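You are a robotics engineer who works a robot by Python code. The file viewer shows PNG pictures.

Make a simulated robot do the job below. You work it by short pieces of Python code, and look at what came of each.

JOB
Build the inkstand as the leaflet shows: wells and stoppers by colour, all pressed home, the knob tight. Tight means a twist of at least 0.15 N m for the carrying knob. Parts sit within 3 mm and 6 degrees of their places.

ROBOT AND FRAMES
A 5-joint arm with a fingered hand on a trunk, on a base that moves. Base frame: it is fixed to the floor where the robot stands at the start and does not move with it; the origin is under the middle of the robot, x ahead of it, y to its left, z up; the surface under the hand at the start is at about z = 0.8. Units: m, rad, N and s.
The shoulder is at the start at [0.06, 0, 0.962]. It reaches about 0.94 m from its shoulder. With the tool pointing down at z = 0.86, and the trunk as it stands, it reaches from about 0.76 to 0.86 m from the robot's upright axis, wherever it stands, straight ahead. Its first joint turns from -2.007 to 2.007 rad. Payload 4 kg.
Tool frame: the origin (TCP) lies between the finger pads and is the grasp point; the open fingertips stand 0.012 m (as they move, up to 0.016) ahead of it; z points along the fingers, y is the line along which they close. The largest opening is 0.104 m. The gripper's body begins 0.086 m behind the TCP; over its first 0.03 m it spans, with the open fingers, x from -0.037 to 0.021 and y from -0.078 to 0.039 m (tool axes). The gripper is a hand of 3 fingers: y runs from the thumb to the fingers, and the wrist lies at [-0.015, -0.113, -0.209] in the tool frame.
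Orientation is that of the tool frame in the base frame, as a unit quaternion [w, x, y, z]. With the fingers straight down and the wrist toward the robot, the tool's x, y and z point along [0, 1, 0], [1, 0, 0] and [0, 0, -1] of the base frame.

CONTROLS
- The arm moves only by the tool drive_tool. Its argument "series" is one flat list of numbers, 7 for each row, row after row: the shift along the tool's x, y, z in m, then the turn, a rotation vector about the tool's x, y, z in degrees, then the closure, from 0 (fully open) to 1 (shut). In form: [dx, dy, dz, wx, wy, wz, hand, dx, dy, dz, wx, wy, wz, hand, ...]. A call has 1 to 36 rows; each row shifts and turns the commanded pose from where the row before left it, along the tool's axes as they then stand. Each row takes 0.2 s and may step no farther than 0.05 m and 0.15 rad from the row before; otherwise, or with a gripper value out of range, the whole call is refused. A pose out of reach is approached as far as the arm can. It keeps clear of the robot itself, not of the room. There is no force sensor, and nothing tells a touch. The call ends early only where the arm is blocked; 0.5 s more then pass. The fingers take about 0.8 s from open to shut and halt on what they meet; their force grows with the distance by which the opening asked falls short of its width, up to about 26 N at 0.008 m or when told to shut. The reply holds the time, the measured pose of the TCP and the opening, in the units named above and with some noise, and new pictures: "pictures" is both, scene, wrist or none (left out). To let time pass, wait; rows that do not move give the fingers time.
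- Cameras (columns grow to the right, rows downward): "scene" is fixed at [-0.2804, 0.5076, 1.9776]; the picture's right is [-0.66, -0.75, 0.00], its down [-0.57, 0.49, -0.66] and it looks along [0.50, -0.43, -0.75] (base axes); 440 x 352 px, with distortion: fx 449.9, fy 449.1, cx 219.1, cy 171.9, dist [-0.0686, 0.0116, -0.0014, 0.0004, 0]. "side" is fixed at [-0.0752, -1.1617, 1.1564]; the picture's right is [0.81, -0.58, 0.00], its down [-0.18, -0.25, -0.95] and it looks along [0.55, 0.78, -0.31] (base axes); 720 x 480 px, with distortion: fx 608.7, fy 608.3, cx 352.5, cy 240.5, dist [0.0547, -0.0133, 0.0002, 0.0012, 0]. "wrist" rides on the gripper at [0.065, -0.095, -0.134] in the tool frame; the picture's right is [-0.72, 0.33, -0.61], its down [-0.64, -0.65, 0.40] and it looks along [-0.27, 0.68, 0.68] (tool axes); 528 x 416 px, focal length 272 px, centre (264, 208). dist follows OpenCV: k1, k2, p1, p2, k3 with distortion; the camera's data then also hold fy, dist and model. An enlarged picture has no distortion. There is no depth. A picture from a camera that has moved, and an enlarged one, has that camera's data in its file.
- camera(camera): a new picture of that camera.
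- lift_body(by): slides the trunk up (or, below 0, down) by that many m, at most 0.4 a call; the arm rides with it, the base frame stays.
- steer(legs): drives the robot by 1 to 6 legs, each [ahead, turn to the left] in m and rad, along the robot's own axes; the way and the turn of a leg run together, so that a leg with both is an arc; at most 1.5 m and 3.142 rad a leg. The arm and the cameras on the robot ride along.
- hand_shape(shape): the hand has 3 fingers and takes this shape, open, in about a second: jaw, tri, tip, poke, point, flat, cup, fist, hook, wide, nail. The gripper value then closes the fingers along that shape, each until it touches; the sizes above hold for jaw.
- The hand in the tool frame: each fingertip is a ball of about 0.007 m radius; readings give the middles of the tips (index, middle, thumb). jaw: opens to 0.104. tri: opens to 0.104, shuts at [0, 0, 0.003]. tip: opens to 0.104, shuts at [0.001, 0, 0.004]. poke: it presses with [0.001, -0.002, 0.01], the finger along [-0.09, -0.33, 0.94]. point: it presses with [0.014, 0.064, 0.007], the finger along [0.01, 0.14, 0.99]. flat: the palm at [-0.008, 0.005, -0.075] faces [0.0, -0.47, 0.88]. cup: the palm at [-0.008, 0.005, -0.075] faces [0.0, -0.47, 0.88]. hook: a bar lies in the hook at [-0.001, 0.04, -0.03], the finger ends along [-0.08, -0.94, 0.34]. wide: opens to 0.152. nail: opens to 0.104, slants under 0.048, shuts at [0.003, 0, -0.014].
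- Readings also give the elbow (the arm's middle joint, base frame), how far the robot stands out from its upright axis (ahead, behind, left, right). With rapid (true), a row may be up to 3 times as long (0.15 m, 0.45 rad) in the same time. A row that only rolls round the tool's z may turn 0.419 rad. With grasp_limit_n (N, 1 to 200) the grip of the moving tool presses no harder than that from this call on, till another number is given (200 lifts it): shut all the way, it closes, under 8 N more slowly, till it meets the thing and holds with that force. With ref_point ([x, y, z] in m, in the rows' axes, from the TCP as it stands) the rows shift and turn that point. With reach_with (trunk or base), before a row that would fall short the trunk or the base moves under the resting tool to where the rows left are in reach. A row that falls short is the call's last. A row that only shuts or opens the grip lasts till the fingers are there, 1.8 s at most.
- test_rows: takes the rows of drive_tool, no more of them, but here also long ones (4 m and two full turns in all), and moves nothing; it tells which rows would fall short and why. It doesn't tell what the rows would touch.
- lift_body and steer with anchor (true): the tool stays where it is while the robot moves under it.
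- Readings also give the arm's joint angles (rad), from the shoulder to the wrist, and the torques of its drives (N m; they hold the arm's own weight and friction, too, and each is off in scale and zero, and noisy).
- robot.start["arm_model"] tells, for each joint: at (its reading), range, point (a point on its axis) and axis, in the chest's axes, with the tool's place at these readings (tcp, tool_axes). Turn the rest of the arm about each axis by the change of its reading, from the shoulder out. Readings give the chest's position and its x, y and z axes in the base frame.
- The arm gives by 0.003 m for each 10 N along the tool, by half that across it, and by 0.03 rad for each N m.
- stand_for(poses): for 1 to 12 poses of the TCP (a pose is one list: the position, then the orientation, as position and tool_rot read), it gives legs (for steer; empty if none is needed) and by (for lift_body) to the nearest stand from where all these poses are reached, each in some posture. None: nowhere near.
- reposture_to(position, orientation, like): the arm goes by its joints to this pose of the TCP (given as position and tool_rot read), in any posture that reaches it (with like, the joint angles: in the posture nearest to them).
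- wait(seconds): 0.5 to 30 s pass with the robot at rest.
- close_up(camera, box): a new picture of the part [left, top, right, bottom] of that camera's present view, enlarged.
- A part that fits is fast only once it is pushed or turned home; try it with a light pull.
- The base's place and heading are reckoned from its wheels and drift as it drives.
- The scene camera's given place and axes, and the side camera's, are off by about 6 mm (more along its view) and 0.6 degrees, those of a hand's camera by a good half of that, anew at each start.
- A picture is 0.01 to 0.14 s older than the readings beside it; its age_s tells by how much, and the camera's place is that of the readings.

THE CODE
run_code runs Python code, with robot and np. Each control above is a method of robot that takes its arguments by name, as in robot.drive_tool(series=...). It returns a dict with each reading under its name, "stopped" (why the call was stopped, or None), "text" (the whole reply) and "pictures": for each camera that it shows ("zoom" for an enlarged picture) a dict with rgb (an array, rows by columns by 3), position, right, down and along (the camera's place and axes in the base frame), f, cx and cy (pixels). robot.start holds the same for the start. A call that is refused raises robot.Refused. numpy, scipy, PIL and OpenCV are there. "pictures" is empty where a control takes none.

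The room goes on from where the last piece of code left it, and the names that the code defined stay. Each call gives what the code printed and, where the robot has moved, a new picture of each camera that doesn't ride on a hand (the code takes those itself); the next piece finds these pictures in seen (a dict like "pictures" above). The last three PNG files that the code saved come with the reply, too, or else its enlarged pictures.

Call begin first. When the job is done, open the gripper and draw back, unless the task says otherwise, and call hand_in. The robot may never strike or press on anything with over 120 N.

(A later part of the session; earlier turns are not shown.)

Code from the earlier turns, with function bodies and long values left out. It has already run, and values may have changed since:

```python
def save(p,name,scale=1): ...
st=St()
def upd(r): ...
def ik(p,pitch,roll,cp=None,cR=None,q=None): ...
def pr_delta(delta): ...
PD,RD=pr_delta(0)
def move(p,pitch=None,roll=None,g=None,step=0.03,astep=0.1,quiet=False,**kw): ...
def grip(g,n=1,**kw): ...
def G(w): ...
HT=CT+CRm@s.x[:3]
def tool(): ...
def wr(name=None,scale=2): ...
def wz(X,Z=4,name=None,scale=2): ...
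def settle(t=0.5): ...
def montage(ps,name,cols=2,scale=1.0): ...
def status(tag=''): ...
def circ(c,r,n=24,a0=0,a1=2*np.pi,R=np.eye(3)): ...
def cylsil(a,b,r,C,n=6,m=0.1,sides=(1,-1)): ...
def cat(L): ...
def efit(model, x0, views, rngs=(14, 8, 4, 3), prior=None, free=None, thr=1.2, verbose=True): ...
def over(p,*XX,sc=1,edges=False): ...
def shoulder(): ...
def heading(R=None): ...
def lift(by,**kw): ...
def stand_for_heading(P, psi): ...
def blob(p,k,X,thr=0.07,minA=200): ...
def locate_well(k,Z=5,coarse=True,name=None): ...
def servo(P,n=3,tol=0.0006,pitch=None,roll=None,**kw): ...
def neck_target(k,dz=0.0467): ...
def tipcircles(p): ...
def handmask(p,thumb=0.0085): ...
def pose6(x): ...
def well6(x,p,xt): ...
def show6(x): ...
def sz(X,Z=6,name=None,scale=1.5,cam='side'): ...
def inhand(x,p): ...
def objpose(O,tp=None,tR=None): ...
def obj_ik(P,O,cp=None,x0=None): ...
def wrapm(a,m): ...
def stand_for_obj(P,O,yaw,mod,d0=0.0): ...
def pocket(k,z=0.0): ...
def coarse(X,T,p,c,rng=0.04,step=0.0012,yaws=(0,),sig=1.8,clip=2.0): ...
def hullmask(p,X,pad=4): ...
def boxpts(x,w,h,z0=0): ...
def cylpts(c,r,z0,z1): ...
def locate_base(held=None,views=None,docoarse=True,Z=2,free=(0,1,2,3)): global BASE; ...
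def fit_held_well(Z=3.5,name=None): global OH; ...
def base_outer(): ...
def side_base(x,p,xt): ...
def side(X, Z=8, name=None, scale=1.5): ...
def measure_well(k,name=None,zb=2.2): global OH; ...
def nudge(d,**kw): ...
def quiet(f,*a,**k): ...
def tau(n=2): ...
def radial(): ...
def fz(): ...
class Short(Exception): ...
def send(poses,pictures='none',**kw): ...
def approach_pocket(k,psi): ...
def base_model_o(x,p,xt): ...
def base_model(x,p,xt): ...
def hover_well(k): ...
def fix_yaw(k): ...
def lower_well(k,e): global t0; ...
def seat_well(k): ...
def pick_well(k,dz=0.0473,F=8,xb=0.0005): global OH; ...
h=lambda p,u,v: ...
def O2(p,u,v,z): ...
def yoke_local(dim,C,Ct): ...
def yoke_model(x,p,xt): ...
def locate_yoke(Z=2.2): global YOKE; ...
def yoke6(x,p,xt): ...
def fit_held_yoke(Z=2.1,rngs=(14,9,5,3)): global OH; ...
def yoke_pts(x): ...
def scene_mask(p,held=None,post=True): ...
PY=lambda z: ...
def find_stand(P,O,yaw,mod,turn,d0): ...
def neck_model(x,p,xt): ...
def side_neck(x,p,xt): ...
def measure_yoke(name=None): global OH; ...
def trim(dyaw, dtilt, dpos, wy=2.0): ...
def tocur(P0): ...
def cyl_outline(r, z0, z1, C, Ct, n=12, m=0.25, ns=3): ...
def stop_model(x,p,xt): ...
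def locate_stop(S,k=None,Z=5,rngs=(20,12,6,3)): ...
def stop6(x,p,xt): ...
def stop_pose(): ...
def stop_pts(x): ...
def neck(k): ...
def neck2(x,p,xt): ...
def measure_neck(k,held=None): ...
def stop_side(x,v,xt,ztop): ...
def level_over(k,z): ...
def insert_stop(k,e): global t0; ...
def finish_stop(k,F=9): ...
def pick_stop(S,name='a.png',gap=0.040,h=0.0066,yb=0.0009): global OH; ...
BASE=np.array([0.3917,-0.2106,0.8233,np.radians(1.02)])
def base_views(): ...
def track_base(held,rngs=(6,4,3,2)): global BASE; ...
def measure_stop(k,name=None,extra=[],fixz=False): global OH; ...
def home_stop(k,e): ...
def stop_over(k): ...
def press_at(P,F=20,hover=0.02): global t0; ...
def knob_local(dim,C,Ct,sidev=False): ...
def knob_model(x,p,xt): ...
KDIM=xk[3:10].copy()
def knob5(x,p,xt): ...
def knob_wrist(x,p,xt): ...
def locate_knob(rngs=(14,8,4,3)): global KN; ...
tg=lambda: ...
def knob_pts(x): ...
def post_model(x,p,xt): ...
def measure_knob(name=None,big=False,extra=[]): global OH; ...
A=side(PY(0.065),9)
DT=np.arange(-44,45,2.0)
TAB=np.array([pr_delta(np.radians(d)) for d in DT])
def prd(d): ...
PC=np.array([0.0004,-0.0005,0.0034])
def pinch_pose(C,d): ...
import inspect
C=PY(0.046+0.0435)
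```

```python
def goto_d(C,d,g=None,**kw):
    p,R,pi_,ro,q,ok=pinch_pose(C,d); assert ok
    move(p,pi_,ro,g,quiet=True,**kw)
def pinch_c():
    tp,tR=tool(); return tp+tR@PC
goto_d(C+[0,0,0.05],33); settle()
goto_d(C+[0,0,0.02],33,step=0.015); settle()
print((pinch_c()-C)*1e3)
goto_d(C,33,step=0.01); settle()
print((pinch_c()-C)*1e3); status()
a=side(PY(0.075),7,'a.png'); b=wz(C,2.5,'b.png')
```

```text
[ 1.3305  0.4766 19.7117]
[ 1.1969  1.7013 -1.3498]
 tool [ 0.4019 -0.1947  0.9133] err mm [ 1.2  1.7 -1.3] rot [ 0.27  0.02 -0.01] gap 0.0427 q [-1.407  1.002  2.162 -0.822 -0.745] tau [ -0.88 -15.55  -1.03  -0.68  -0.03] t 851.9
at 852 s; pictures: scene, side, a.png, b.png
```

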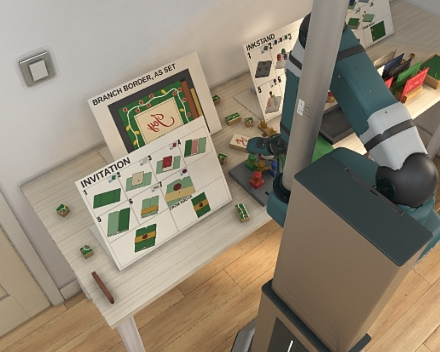

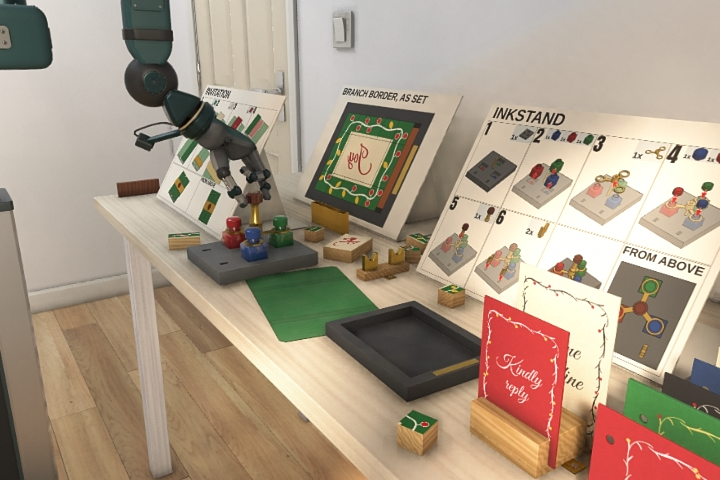

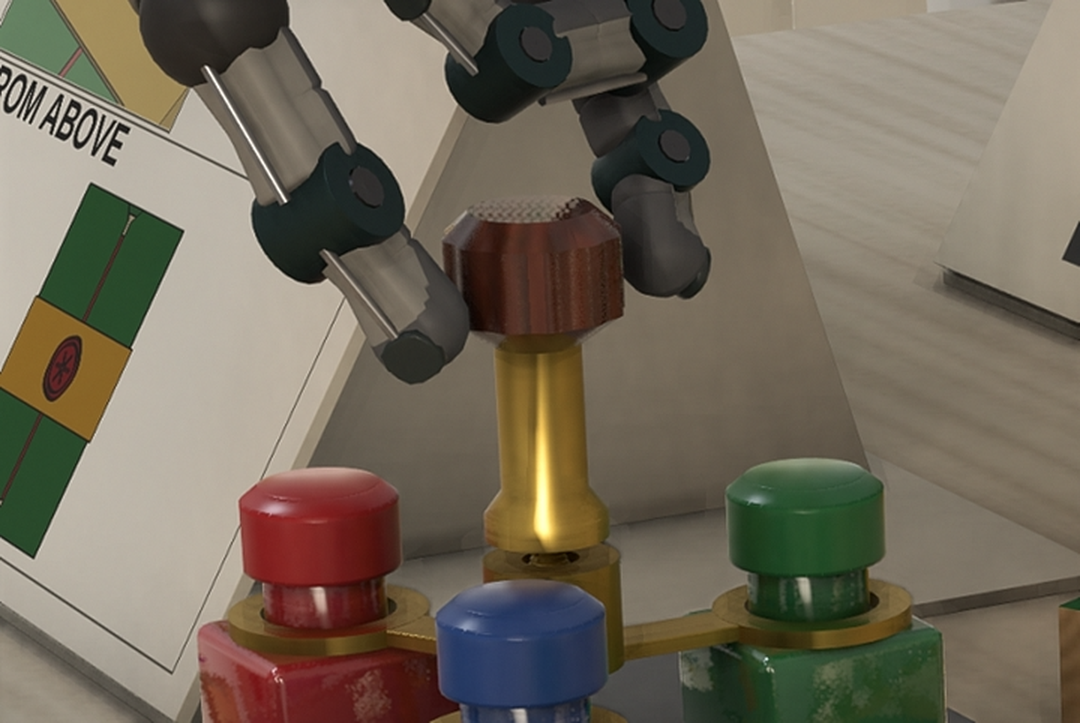

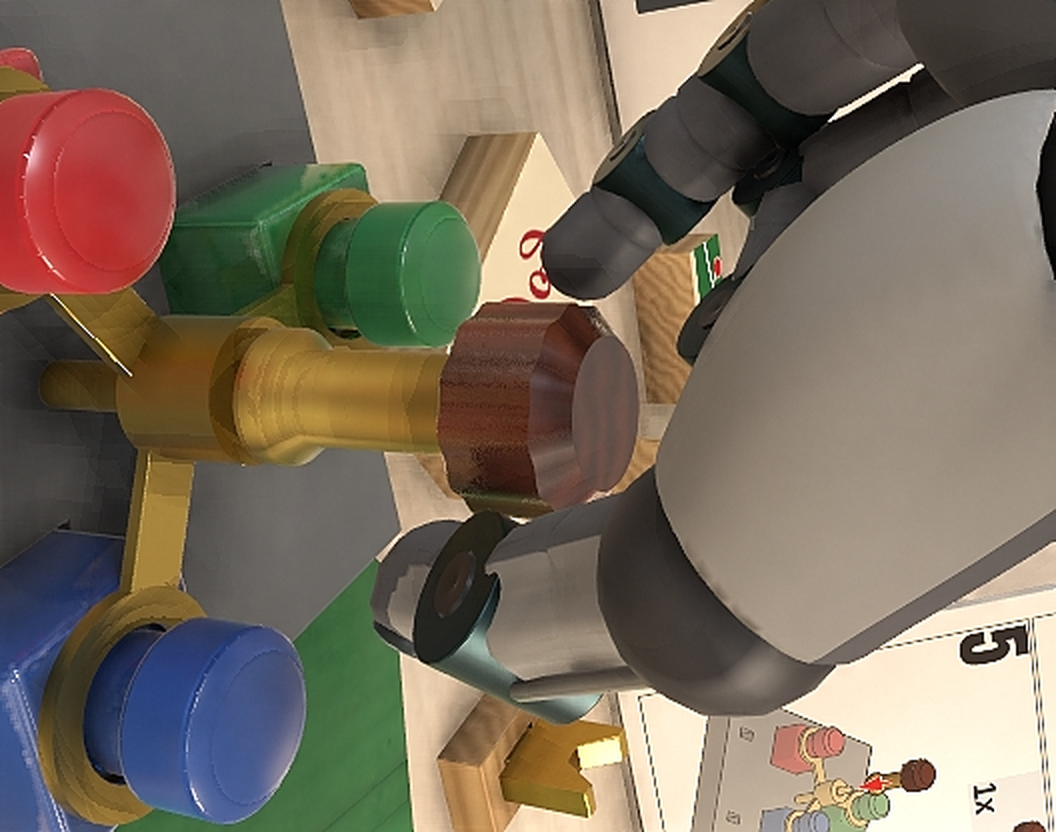

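```python
OFF=np.zeros(3)
def centre(C,n=3):
    global OFF
    for i in range(n):
        e=C-pinch_c()
        if np.linalg.norm(e)<0.0005: break
        nudge(np.clip(e,-0.003,0.003)*0.9)
    print('centre left',((C-pinch_c())*1e3).round(2))
def cmd_c(): return st.pc+st.Rc@PC
def sweep(d0,d1,dz=0,g=None,C0=None,dstep=3.5,**kw):
    C0=cmd_c() if C0 is None else C0; g=st.g if g is None else g
    n=int(np.ceil(abs(d1-d0)/dstep)); poses=[]
    for k in range(1,n+1):
        s=k/n; p,R,pi_,ro,q,ok=pinch_pose(C0+[0,0,dz*s],d0+(d1-d0)*s); assert ok
        poses.append((p,R,g))
    send(poses,**kw); st.pitch,st.roll=pi_,ro
def knob_h(name=None,z0=0.046):
    s_=side(PY(0.065),9)
    def mdl(x,v,xt):
        C_=v['position']-x[:3]; a=np.arctan2(*(v['position']-xt[:3])[1::-1])
        X,T=cat([circ([0,0,0],0.01,14,a-1.2,a+1.2),cylsil([0,0,0.010],[0,0,0.028],KDIM[1],C_,10),cylsil([0,0,0.0003],[0,0,0.003],0.01,C_,2)]); return X+x[:3],T
    x=quiet(efit,mdl,PY(z0),[s_],rngs=(8,5,4,3),prior=lambda x:np.r_[(x[:2]-BASE[:2])/0.001])
    print('knob foot',((x-BASE[:3])*1e3).round(2))
    if name: montage([over(s_,mdl(x,s_,x)[0])],name)
    return x,s_
centre(C)
x,s0=knob_h()
grip(G(0.02),grasp_limit_n=6); grip(1.0,grasp_limit_n=9); settle()
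status(); print((pinch_c()-C)*1e3)
x,s1=knob_h()
ds=np.linspace(33,-33,5)
for a_,b_ in zip(ds[:-1],ds[1:]):
    sweep(a_,b_,dz=-0.00015); settle(); print(b_,((pinch_c()-C)*1e3).round(2),st.gap,st.tau,np.degrees(heading(tool()[1])).round(1))
x,s2=knob_h()
montage([s0['rgb'][:,180:540],s1['rgb'][:,180:540],s2['rgb'][:,180:540]],'a.png'); b=wz(C,2.5,'b.png')
```

```text
centre left [ 0.02 -0.27  0.09]
knob foot [-0.04 -0.08 46.07]
grip 0.8076923076923077 gap 0.0271 tips [[0.0012, 0.0187, 0.004], [-0.0093, -0.0046, -0.0534], [0.0003, -0.0204, 0.0028]]
grip 1.0 gap 0.0242 tips [[-0.0001, 0.0176, 0.0047], [-0.0093, -0.0034, -0.058], [0.0003, -0.0187, 0.0037]]
 tool [ 0.4007 -0.1955  0.9145] err mm [ 0.2  1.4 -1.1] rot [ 0.15 -0.   -0.01] gap 0.0245 q [-1.405  0.997  2.168 -0.824 -0.747] tau [ -1.27 -15.96  -1.71  -0.92  -0.04] t 857.9
[-0.023   0.9177 -0.1007]
knob foot [-0.02 -0.07 46.08]
16.5 [ 0.32  0.19 -0.44] 0.0245 [ -0.76 -16.12  -2.68  -0.97  -0.04] 7.5
0.0 [ 0.09 -0.17 -0.24] 0.0245 [ -0.58 -16.24  -2.76  -0.96  -0.13] -10.7
-16.5 [0.91 0.55 0.07] 0.0247 [ -0.28 -16.75  -3.46  -1.21   0.  ] -28.6
-33.0 [ 0.25  0.89 -0.31] 0.0247 [ -1.05 -15.85  -1.62  -1.27  -0.04] -46.3
knob foot [-0.05 -0.13 45.89]
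at 865 s; pictures: scene, side, a.png, b.png
```

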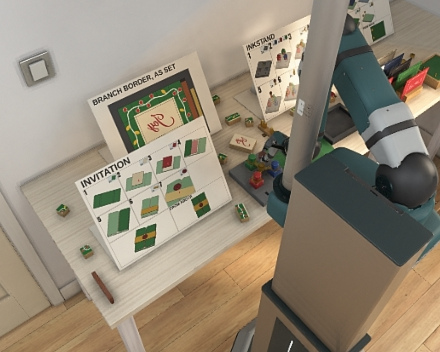

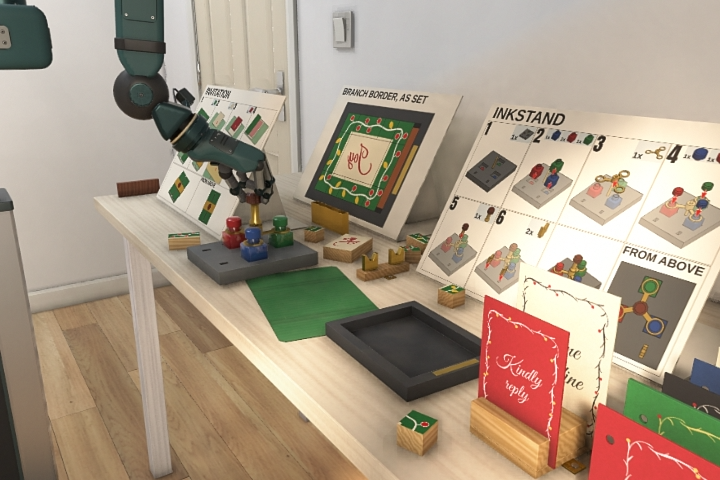

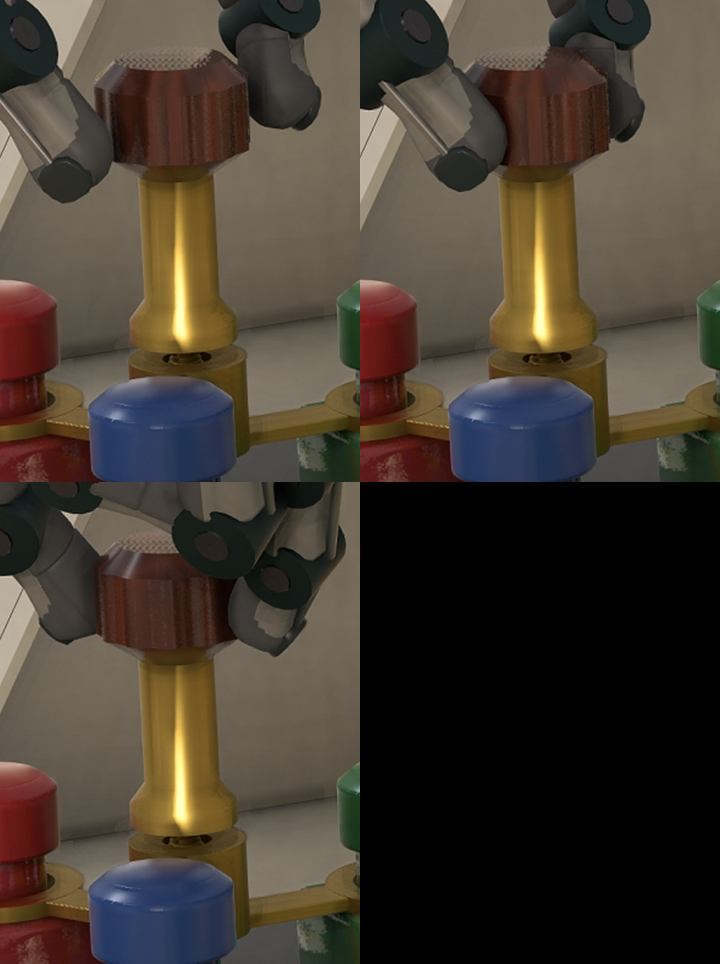

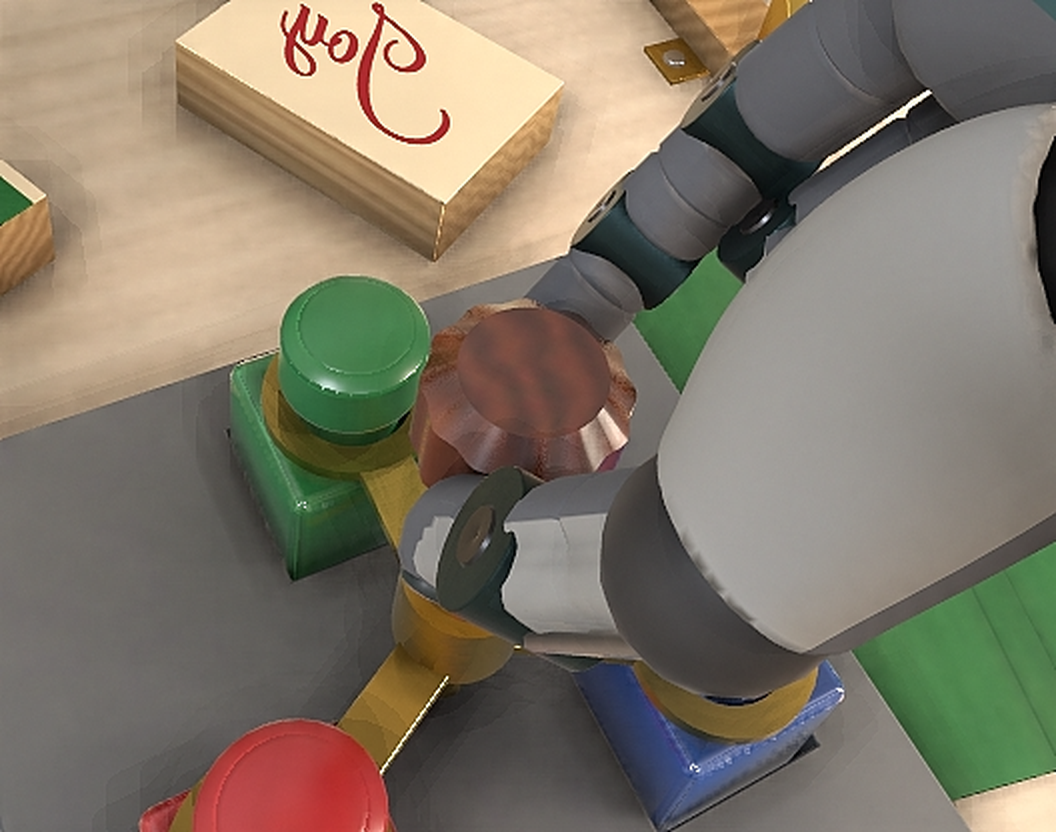

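```python
KH=0.0459; LOG=[]
def stroke(F=9,dz=-0.0005,nseg=2,d0=33,d1=-33,name=None,avg=1):
    global KH
    grip(G(0.042)); 
    C=PY(KH+0.0435)
    dnow=float(np.interp(-st.roll,-TAB[:,1],DT))
    sweep(dnow,d0,C0=C+[0,0,0.001],dstep=4); settle()
    centre(C,2)
    grip(G(0.02),grasp_limit_n=6); grip(1.0,grasp_limit_n=F); 
    ds=np.linspace(d0,d1,nseg+1)
    for a_,b_ in zip(ds[:-1],ds[1:]):
        sweep(a_,b_,dz=dz/nseg); t_=tau(avg); print('  ',b_,((pinch_c()-C)*1e3).round(2),st.gap,t_.round(2),np.degrees(heading(tool()[1])-heading()).round(2))
    x,s_=knob_h(z0=KH); KH=x[2]-BASE[2]; LOG.append(KH); return s_
ims=[]
for i in range(3):
    ims.append(stroke()['rgb'][:,180:540])
save({'rgb':np.hstack(ims)},'a.png',1)
```

```text
grip 0.596153846153846 gap 0.041 tips [[0.0003, 0.0285, 0.0039], [-0.009, -0.0039, -0.0474], [-0.0008, -0.0294, 0.0025]]
centre left [-0.29 -0.35 -0.06]
grip 0.8076923076923077 gap 0.025 tips [[0.0008, 0.0181, 0.0034], [-0.0077, -0.003, -0.0536], [0.0003, -0.0204, 0.003]]
grip 1.0 gap 0.0239 tips [[0.0004, 0.0178, 0.0035], [-0.0072, -0.0032, -0.0584], [0.0, -0.0186, 0.0031]]
   0.0 [0.91 0.19 0.55] 0.0238 [ -0.87 -16.03  -2.07  -0.68  -0.06] 0.19
   -33.0 [-0.17  1.7   0.28] 0.0229 [ -0.29 -15.95  -1.81  -1.06  -0.09] 0.3
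knob foot [-0.03 -0.1  45.72]
grip 0.596153846153846 gap 0.0425 tips [[0.0, 0.0279, 0.0034], [-0.0092, -0.0039, -0.0482], [-0.0012, -0.0289, 0.0028]]
centre left [ 0.24 -0.23  0.49]
grip 0.8076923076923077 gap 0.0256 tips [[0.0007, 0.0181, 0.0037], [-0.0093, -0.0028, -0.0518], [-0.0002, -0.02, 0.0028]]
grip 1.0 gap 0.0249 tips [[0.0007, 0.0181, 0.0037], [-0.0082, -0.0032, -0.0576], [0.0002, -0.0201, 0.0019]]
   0.0 [-0.2  -0.48 -0.54] 0.0232 [ -0.29 -15.23  -1.09  -0.37  -0.08] 0.21
   -33.0 [-0.31 -0.36 -0.84] 0.0237 [ -0.45 -15.57  -0.72  -0.82  -0.07] 0.12
knob foot [-0.03 -0.1  45.53]
grip 0.596153846153846 gap 0.0429 tips [[-0.0003, 0.028, 0.0043], [-0.0086, -0.0042, -0.0495], [0.0001, -0.0283, 0.0035]]
centre left [-0.66  1.41 -0.7 ]
grip 0.8076923076923077 gap 0.0235 tips [[0.0001, 0.0176, 0.0038], [-0.0089, -0.0026, -0.0502], [0.0004, -0.021, 0.0026]]
grip 1.0 gap 0.0236 tips [[0.0006, 0.017, 0.0045], [-0.0088, -0.0027, -0.0564], [-0.0003, -0.0197, 0.0031]]
   0.0 [-0.29 -1.28  0.19] 0.0204 [ -1.32 -15.24  -1.63  -0.6   -0.01] 0.07
   -33.0 [-0.12 -0.37  0.12] 0.0208 [ -0.4  -15.4   -1.17  -0.86  -0.04] 0.04
knob foot [-0.02 -0.08 45.35]
at 910 s; pictures: scene, side, a.png
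```

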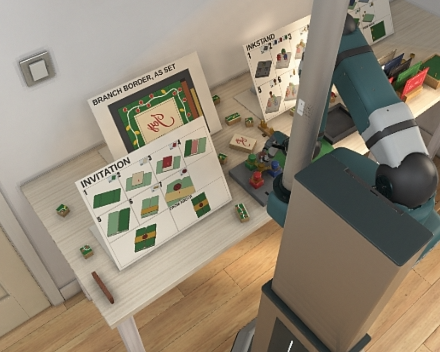

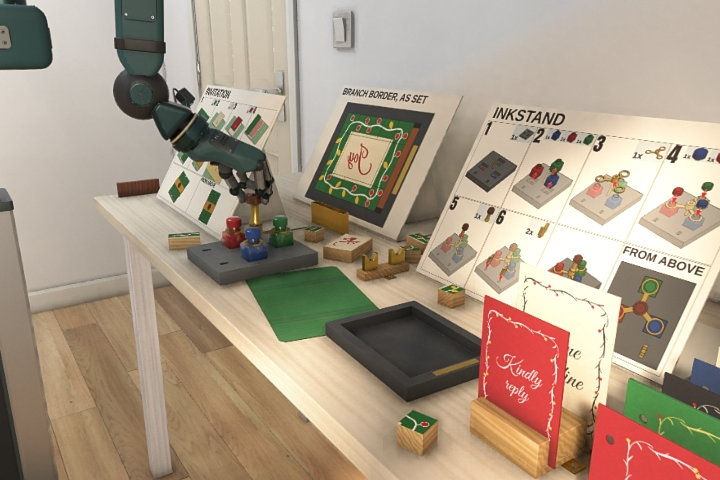

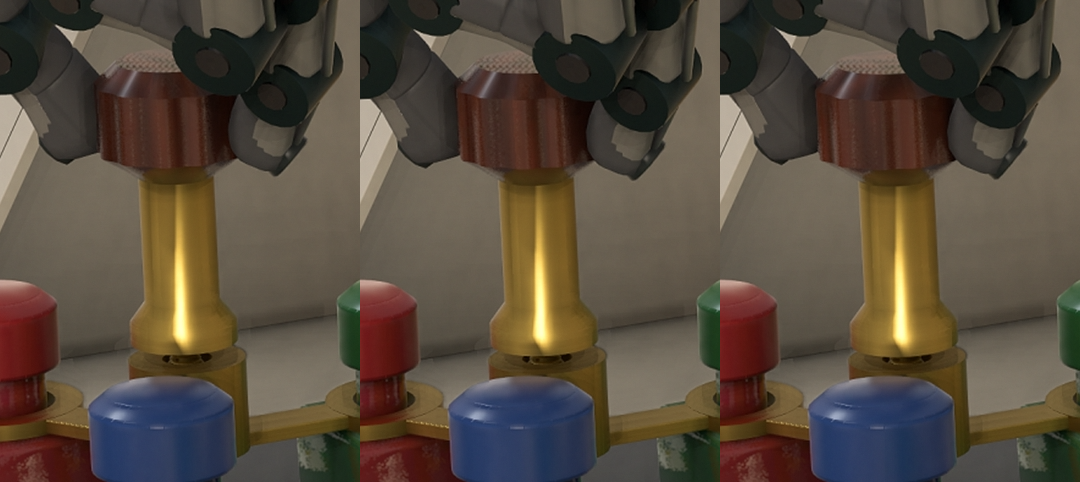

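```python
def stroke(F=8,dz=-0.0002,nseg=2,d0=33,d1=-33,name=None,avg=1,verbose=False):
    global KH
    quiet(grip,G(0.042)); 
    C=PY(KH+0.0435)
    dnow=float(np.interp(-st.roll,-TAB[:,1],DT))
    sweep(dnow,d0,C0=C+[0,0,0.001],dstep=4); settle()
    quiet(centre,C,4); e0=((pinch_c()-C)*1e3).round(1)
    quiet(grip,G(0.02),grasp_limit_n=6); quiet(grip,1.0,grasp_limit_n=F); out=[f'e0 {e0} gap {st.gap}']
    ds=np.linspace(d0,d1,nseg+1)
    for a_,b_ in zip(ds[:-1],ds[1:]):
        sweep(a_,b_,dz=dz/nseg); t_=tau(avg); out.append(f'| {b_:.0f} {((pinch_c()-C)*1e3).round(1)} g {st.gap} t4 {t_[4]:.2f} lag {np.degrees(heading(tool()[1])-heading()):.2f}')
    x,s_=quiet(knob_h,z0=KH); KH=x[2]-BASE[2]; LOG.append(KH); print(*out,'foot',((x-BASE[:3])*1e3).round(2)); return s_
ims=[]
for i in range(6):
    ims.append(stroke()['rgb'][:,180:540])
    if st.gap<0.018: break
save({'rgb':np.hstack(ims[-3:])},'a.png',1)
```

```text
e0 [0.2 0.8 0.5] gap 0.0259 | 0 [-0.8  0.6  0.3] g 0.0229 t4 -0.10 lag 0.22 | -33 [-1.   0.8  0.7] g 0.0226 t4 -0.09 lag 0.14 foot [-0.04 -0.1  45.21]
e0 [ 0.3 -0.1 -0.3] gap 0.0235 | 0 [-0.2 -0.8  0.3] g 0.0226 t4 -0.10 lag 0.09 | -33 [ 0.1 -0.4  0.5] g 0.0221 t4 -0.09 lag -0.01 foot [-0.02 -0.12 45.05]
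e0 [ 0.  -0.3  0. ] gap 0.0231 | 0 [ 0.5 -1.5  0.1] g 0.0227 t4 -0.13 lag -0.03 | -33 [-0.4 -1.7  0.3] g 0.0255 t4 -0.07 lag 0.17 foot [-0.02 -0.1  44.88]
e0 [-0.  -0.   0.1] gap 0.0208 | 0 [ 0.4 -0.3  0.7] g 0.0225 t4 -0.14 lag 0.14 | -33 [ 0.9 -0.6  0.7] g 0.0229 t4 -0.10 lag 0.11 foot [-0.05 -0.12 44.73]
e0 [-0.1  0.6 -0.3] gap 0.0211 | 0 [0.4 0.4 0.4] g 0.0197 t4 -0.04 lag 0.32 | -33 [ 0.4 -0.3  0.7] g 0.0215 t4 -0.22 lag 0.01 foot [-0.08 -0.13 44.54]
e0 [ 0.5 -0.1 -0.4] gap 0.0224 | 0 [ 0.2  0.6 -0.3] g 0.0241 t4 -0.01 lag 0.19 | -33 [0.9 0.3 0.4] g 0.0249 t4 -0.11 lag 0.17 foot [-0.04 -0.07 44.37]
at 1005 s; pictures: scene, side, a.png
```

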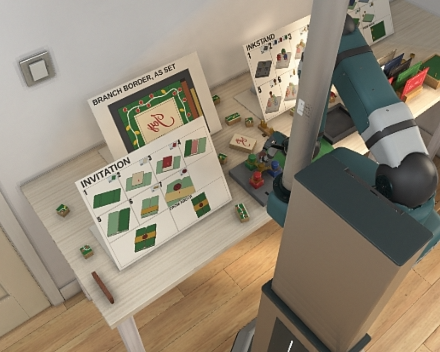

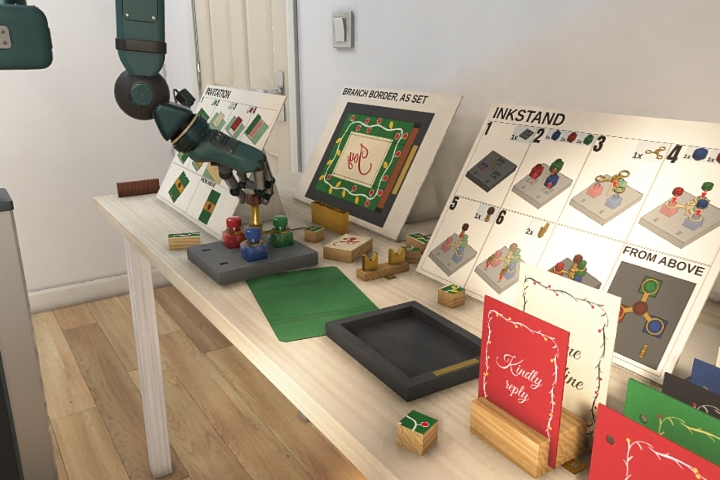

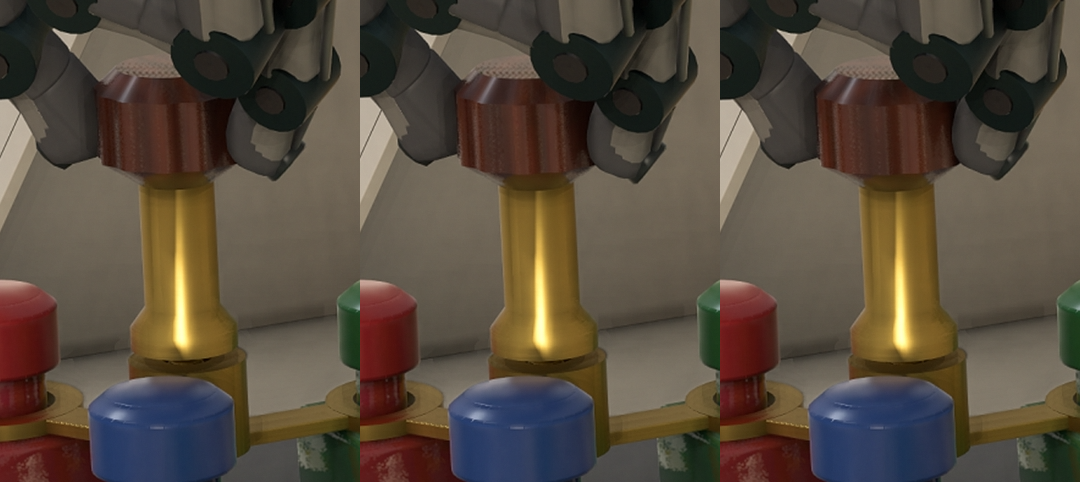

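```python
ims=[]
for i in range(8):
    h0=KH; ims.append(stroke()['rgb'][:,180:540])
    if st.gap<0.017 or h0-KH<0.00008: break
save({'rgb':np.hstack(ims[-3:])},'a.png',1); b=wz(PY(0.05),4,'b.png')
```

```text
e0 [1.1 0.2 0.5] gap 0.0226 | 0 [ 0.5 -0.7  2.5] g 0.0249 t4 -0.02 lag 0.10 | -33 [ 1.3 -0.3  2.5] g 0.025 t4 0.09 lag 0.05 foot [-0.07 -0.15 44.22]
e0 [-0.3  0.2  0.4] gap 0.0229 | 0 [-0.2  0.3  0. ] g 0.0248 t4 -0.10 lag 0.11 | -33 [-0.4  0.7 -0. ] g 0.0246 t4 -0.18 lag 0.12 foot [-0.06 -0.14 44.07]
e0 [-0.3 -0.1 -0. ] gap 0.0259 | 0 [-1.  -1.3 -0.7] g 0.0259 t4 -0.19 lag 0.06 | -33 [-0.3 -1.3  0.1] g 0.0261 t4 -0.10 lag -0.01 foot [-0.02 -0.09 43.89]
e0 [-0.3 -0.4 -0.6] gap 0.0241 | 0 [-0.3 -0.1 -0.1] g 0.0236 t4 -0.06 lag 0.28 | -33 [0.7 0.2 0.1] g 0.0237 t4 -0.12 lag 0.16 foot [-0.06 -0.14 43.73]
e0 [-0.2 -0.4 -0.4] gap 0.0247 | 0 [ 0.1 -1.4 -0.5] g 0.0252 t4 -0.06 lag 0.12 | -33 [ 0.9 -0.2  0.2] g 0.0253 t4 -0.08 lag 0.04 foot [-0.06 -0.14 43.56]
e0 [-0.1 -0.6  0.2] gap 0.0245 | 0 [-0.4  0.1 -0.1] g 0.0251 t4 -0.04 lag 0.33 | -33 [-1.6 -0.1  0. ] g 0.0225 t4 -0.23 lag 0.00 foot [-0.04 -0.1  43.38]
e0 [-0.6 -0.7 -0.3] gap 0.0235 | 0 [-0.9 -1.  -0.2] g 0.0247 t4 -0.11 lag 0.10 | -33 [-0.3 -0.5  0.6] g 0.0243 t4 -0.15 lag -0.01 foot [-0.06 -0.14 43.22]
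e0 [ 0.1  0.7 -0.3] gap 0.0226 | 0 [-0.3 -0.2  0.3] g 0.0225 t4 -0.15 lag 0.16 | -33 [0.3 0.6 0.9] g 0.0219 t4 -0.01 lag -0.05 foot [-0.05 -0.14 43.05]
at 1145 s; pictures: scene, side, a.png, b.png
```

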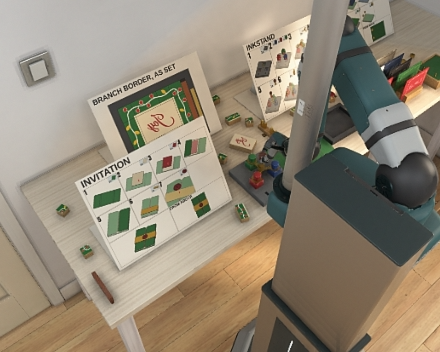

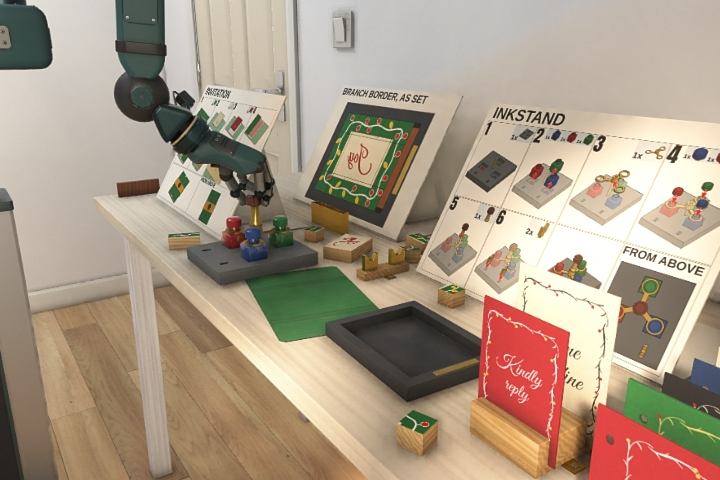

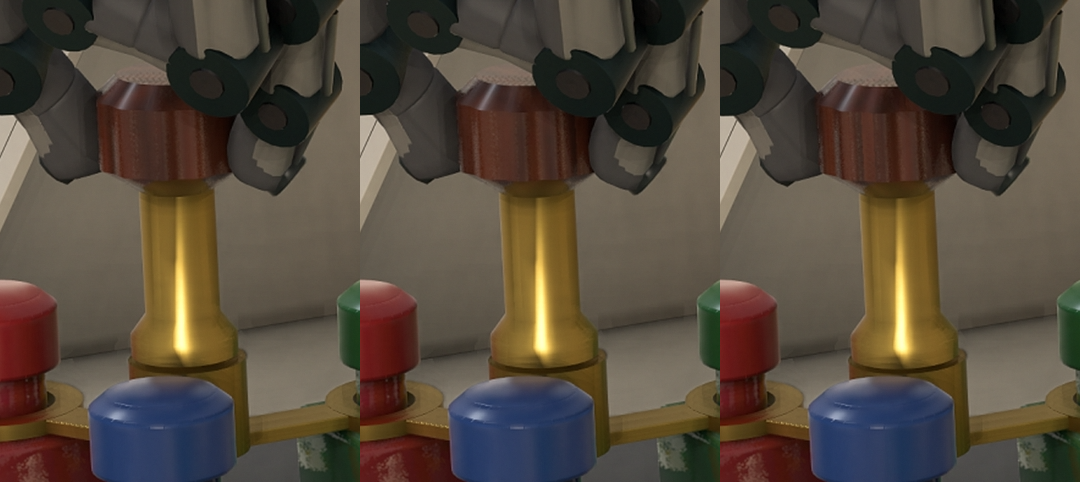

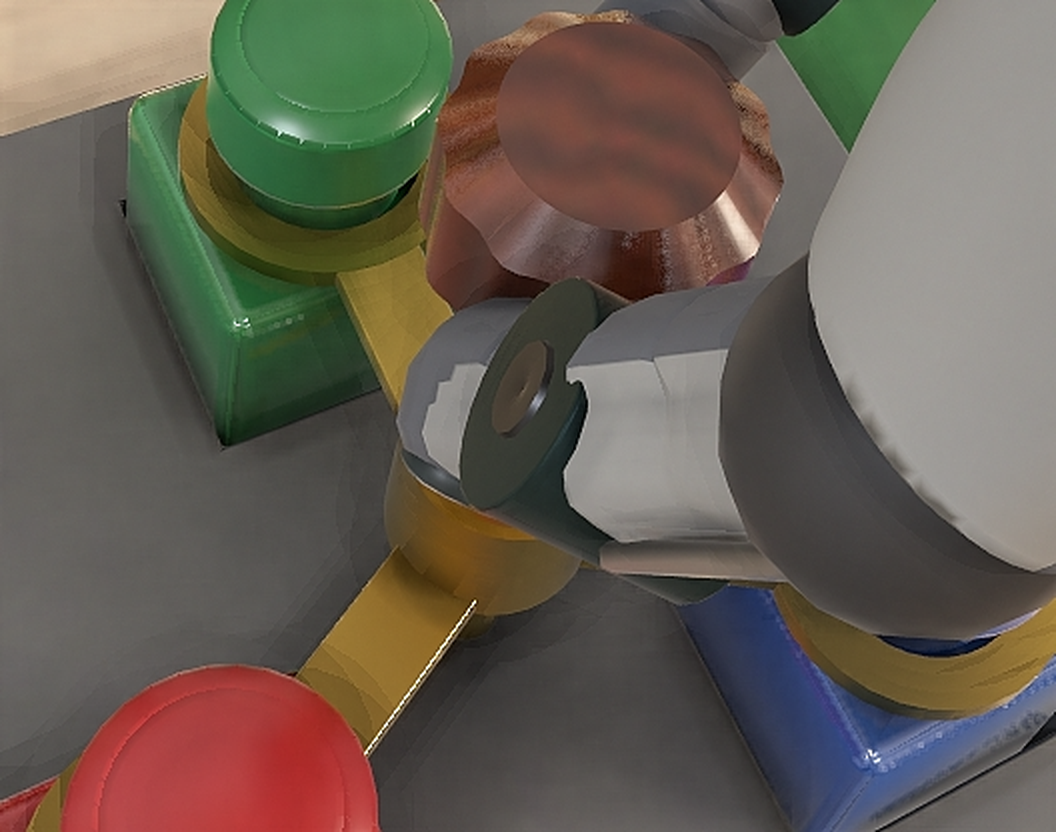

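```python
ims=[]
REF0=side(PY(0.02),3)
for i in range(5):
    h0=KH; ims.append(stroke(nseg=3)['rgb'][:,180:540])
    if st.gap<0.017 or h0-KH<0.0001: break
save({'rgb':np.hstack(ims[-3:])},'a.png',1); b=side(PY(0.044),20,'b.png')
```

```text
e0 [0.3 0.1 0.1] gap 0.024 | 11 [-0.2 -0.2 -0.7] g 0.0245 t4 -0.18 lag 0.01 | -11 [ 0.2 -0.4  0.6] g 0.023 t4 -0.13 lag 0.08 | -33 [-1.  -0.2  0.3] g 0.0229 t4 -0.09 lag 0.02 foot [-0.04 -0.11 42.87]
e0 [-1.2  0.4 -1. ] gap 0.0219 | 11 [ 0.9 -0.4 -0.6] g 0.0231 t4 -0.10 lag 0.26 | -11 [ 0.8 -0.9 -0.3] g 0.0226 t4 -0.09 lag -0.08 | -33 [ 0.1 -0.4 -0.6] g 0.0223 t4 -0.07 lag -0.11 foot [-0.06 -0.14 42.73]
e0 [-0.2  0.8  0.5] gap 0.0201 | 11 [0.3 0.4 0.5] g 0.0202 t4 -0.14 lag -0.11 | -11 [0.2 0.4 0.1] g 0.0205 t4 -0.09 lag -0.06 | -33 [ 1.  -0.   1.1] g 0.0207 t4 -0.08 lag -0.07 foot [-0.07 -0.15 42.58]
e0 [ 1.  -0.   0.3] gap 0.0231 | 11 [0.7 0.6 0.4] g 0.0216 t4 -0.11 lag -0.08 | -11 [ 0.9  0.  -0. ] g 0.022 t4 -0.11 lag -0.09 | -33 [ 1.1  0.6 -0.1] g 0.022 t4 -0.14 lag 0.01 foot [-0.03 -0.09 42.44]
e0 [ 0.1 -0.6  0.1] gap 0.0218 | 11 [-0.4 -0.2 -0.1] g 0.0199 t4 -0.18 lag -0.00 | -11 [ 0.3  0.3 -0.5] g 0.0194 t4 -0.12 lag 0.04 | -33 [ 0.7  0.3 -0.9] g 0.0213 t4 -0.03 lag -0.05 foot [-0.08 -0.13 42.31]
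at 1236 s; pictures: scene, side, a.png, b.png
```

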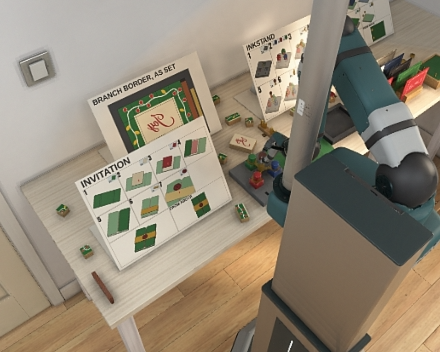

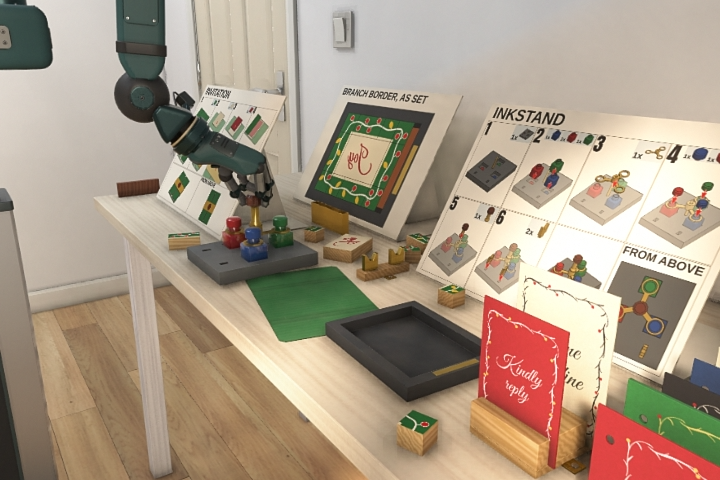

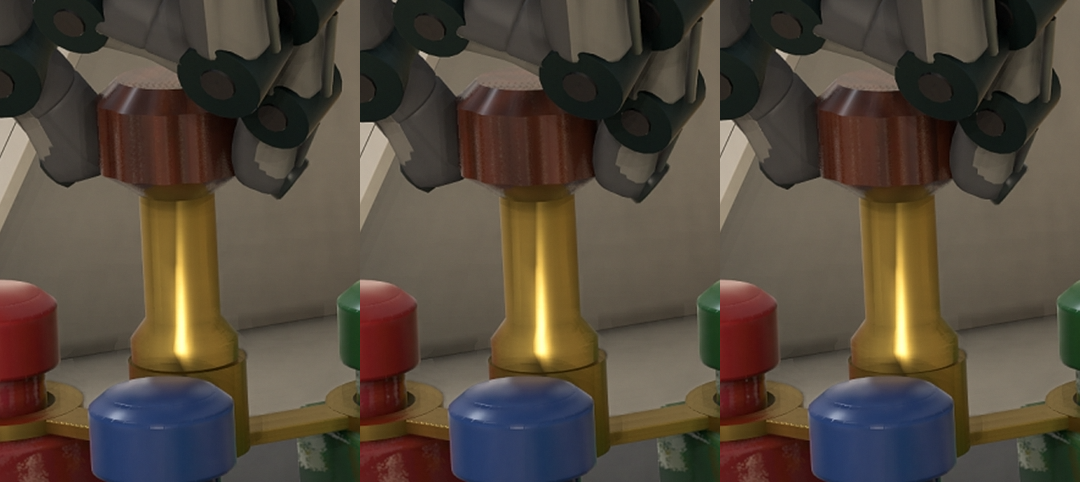

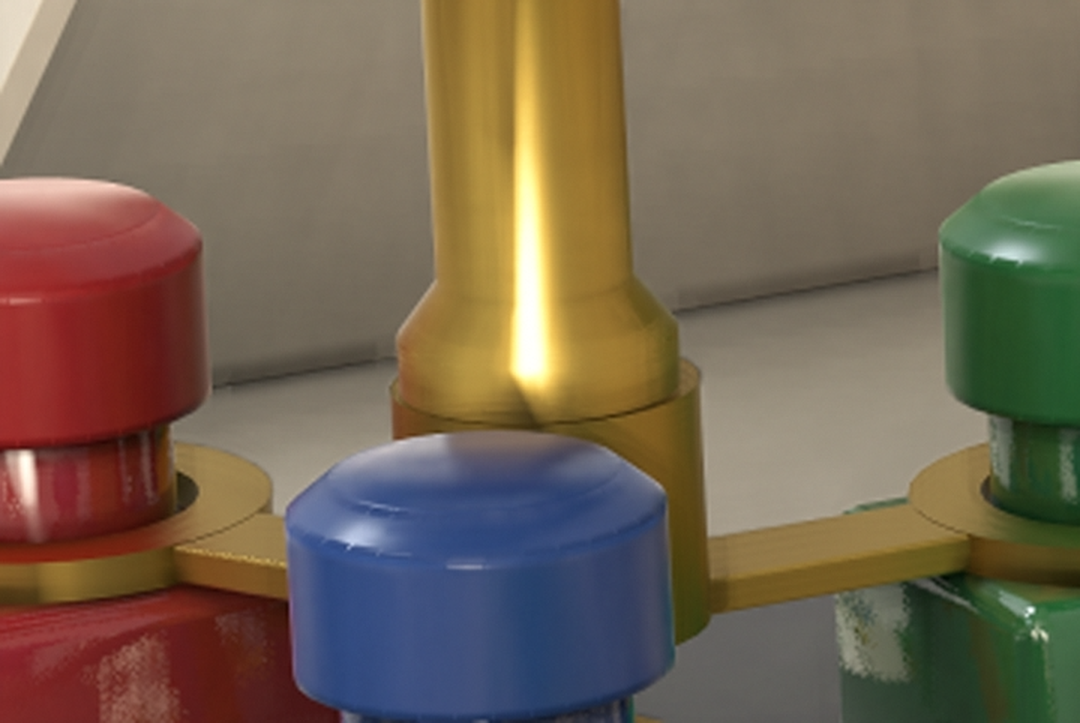

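```python
def tipsw():
    tp,tR=tool(); return st.tips@tR.T+tp
L=[]
for i in range(4): settle(); L.append(st.tips)
print(np.mean(L,0)*1e3, st.gap)
tp,tR=tool(); T=np.mean(L,0)@tR.T+tp
print((T-PY(KH))*1e3)
p=wz(PY(KH+0.0435),4); s_=side(PY(KH+0.0435),12)
def balls(p,T,r=0.007):
    X=[]
    for c in T[[0,2]]:
        v=c-p['position']; v/=np.linalg.norm(v); a=np.cross(v,[0,0,1]); a/=np.linalg.norm(a); b=np.cross(v,a)
        X+= [c+r*(np.cos(t)*a+np.sin(t)*b) for t in np.linspace(0,6.28,40)]
    return np.array(X)
head=cat([circ(PY(KH+0.037),0.0145,40),circ(PY(KH+0.05),0.0145,40),circ(PY(KH+0.054),0.01,40)])[0]
montage([over(p,balls(p,T),head)],'a.png'); montage([over(s_,balls(s_,T),head)],'b.png')
```

```text
[[  0.4  16.6   4.5]
 [ -8.4  -2.1 -59.5]
 [  0.  -20.6   3.7]] 0.0203
[[ 13.0923 -11.4695  41.8465]
 [-27.6414 -24.8768  93.6551]
 [-13.4728  14.5847  42.1859]]
at 1238 s; pictures: scene, side, a.png, b.png
```

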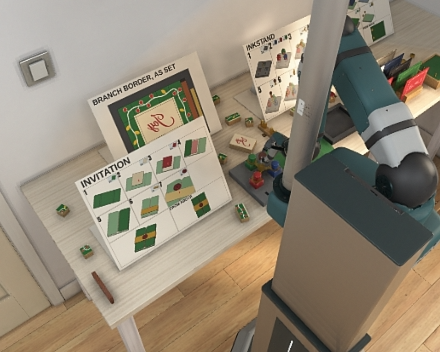

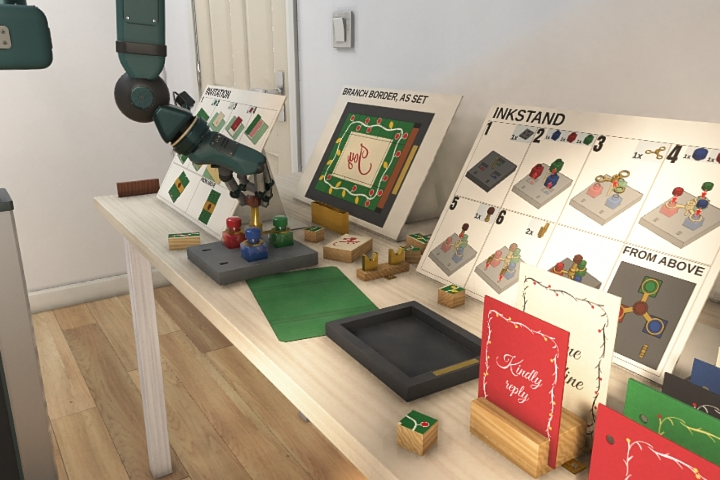

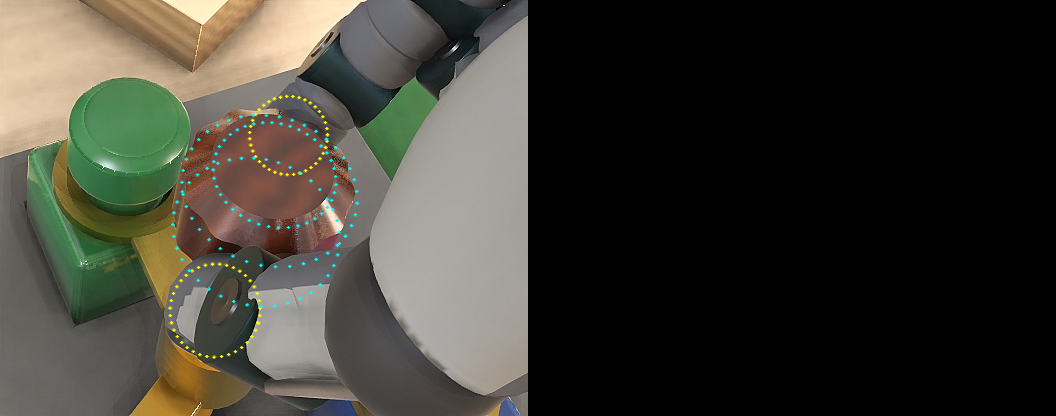

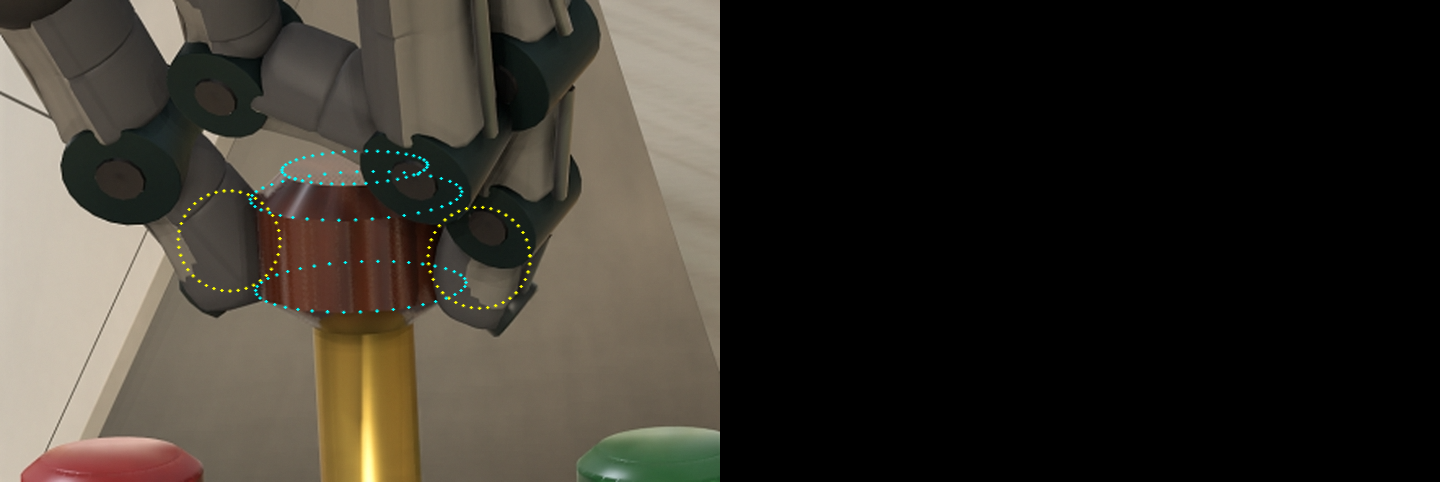

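```python
def stroke2(F=12,d0=33,d1=-33,nseg=6,avg=4,tmax=0.35,dz=-0.0001,zc=0.0445):
    global KH
    quiet(grip,G(0.042)); 
    C=PY(KH+zc)
    dnow=float(np.interp(-st.roll,-TAB[:,1],DT))
    sweep(dnow,d0,C0=C+[0,0,0.001],dstep=4); settle()
    quiet(centre,C,4); e0=((pinch_c()-C)*1e3).round(1)
    quiet(grip,G(0.02),grasp_limit_n=6); quiet(grip,1.0,grasp_limit_n=F); print(f'e0 {e0} gap {st.gap}')
    ds=np.linspace(d0,d1,nseg+1); ims=[]
    for k,b_ in enumerate(ds):
        if k: sweep(ds[k-1],b_,dz=dz/nseg)
        T=[];Lg=[];Tp=[]
        for i in range(avg): settle(); T.append(st.tau); Lg.append(np.degrees(heading(tool()[1])-heading())); Tp.append(st.tips)
        T=np.mean(T,0); Tp=np.mean(Tp,0)*1e3
        x,s_=quiet(knob_h,z0=KH); ims.append(s_['rgb'][:260,230:490])
        print(f'  {b_:.0f} {((pinch_c()-C)*1e3).round(1)} tau {T.round(2)} lag {np.mean(Lg):.2f} tips {Tp[0].round(1)} {Tp[2].round(1)} foot {((x-BASE[:3])*1e3).round(2)}')
        if T[4]+0.09>0.8*tmax: print('torque reached'); break
    KH=x[2]-BASE[2]; LOG.append(KH)
    return ims
ims=stroke2()
while len(ims)<8: ims.append(ims[0]*0)
save({'rgb':np.vstack([np.hstack(ims[:4]),np.hstack(ims[4:8])])},'a.png',1.2)
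```

```text
e0 [0.7 0.6 0.4] gap 0.0242
  33 [ 0.4 -0.3  0. ] tau [ -0.81 -15.8   -1.07  -0.72  -0.1 ] lag -0.24 tips [-0.5 16.9  3.7] [  0.3 -19.4   3.4] foot [-0.07 -0.13 42.31]
  22 [ 0.3 -0.1  0.5] tau [  0.01 -16.44  -2.31  -0.94  -0.14] lag 0.04 tips [-0.6 16.6  4.1] [  0.3 -19.2   3.3] foot [-0.04 -0.09 42.28]
  11 [ 0.6 -0.3  1.3] tau [ -0.86 -16.8   -2.8   -1.03  -0.02] lag 0.27 tips [-0.7 16.6  4.3] [  1.5 -19.4   2.4] foot [-0.04 -0.09 42.29]
  0 [0.5 0.4 1.2] tau [ -0.26 -17.24  -3.    -1.19  -0.06] lag 0.10 tips [-0.7 16.6  4.3] [ -0.3 -19.2   2.7] foot [-0.06 -0.13 42.29]
  -11 [1.  0.2 1.4] tau [ -0.13 -15.9   -2.12  -0.73  -0.08] lag 0.20 tips [-0.7 16.6  4.3] [ -0.3 -19.2   2.7] foot [-0.07 -0.15 42.28]
  -22 [-0.2  0.1  0.6] tau [ -0.46 -16.63  -2.61  -1.14   0.02] lag 0.10 tips [-0.7 16.6  4.3] [ -0.3 -19.2   2.7] foot [-0.06 -0.14 42.25]
  -33 [0.1 0.1 1.2] tau [ -0.27 -15.26  -0.59  -0.76  -0.06] lag 0.04 tips [ 0.1 17.8  3.2] [ -0.6 -19.2   3. ] foot [-0.08 -0.15 42.25]
at 1272 s; pictures: scene, side, a.png
```

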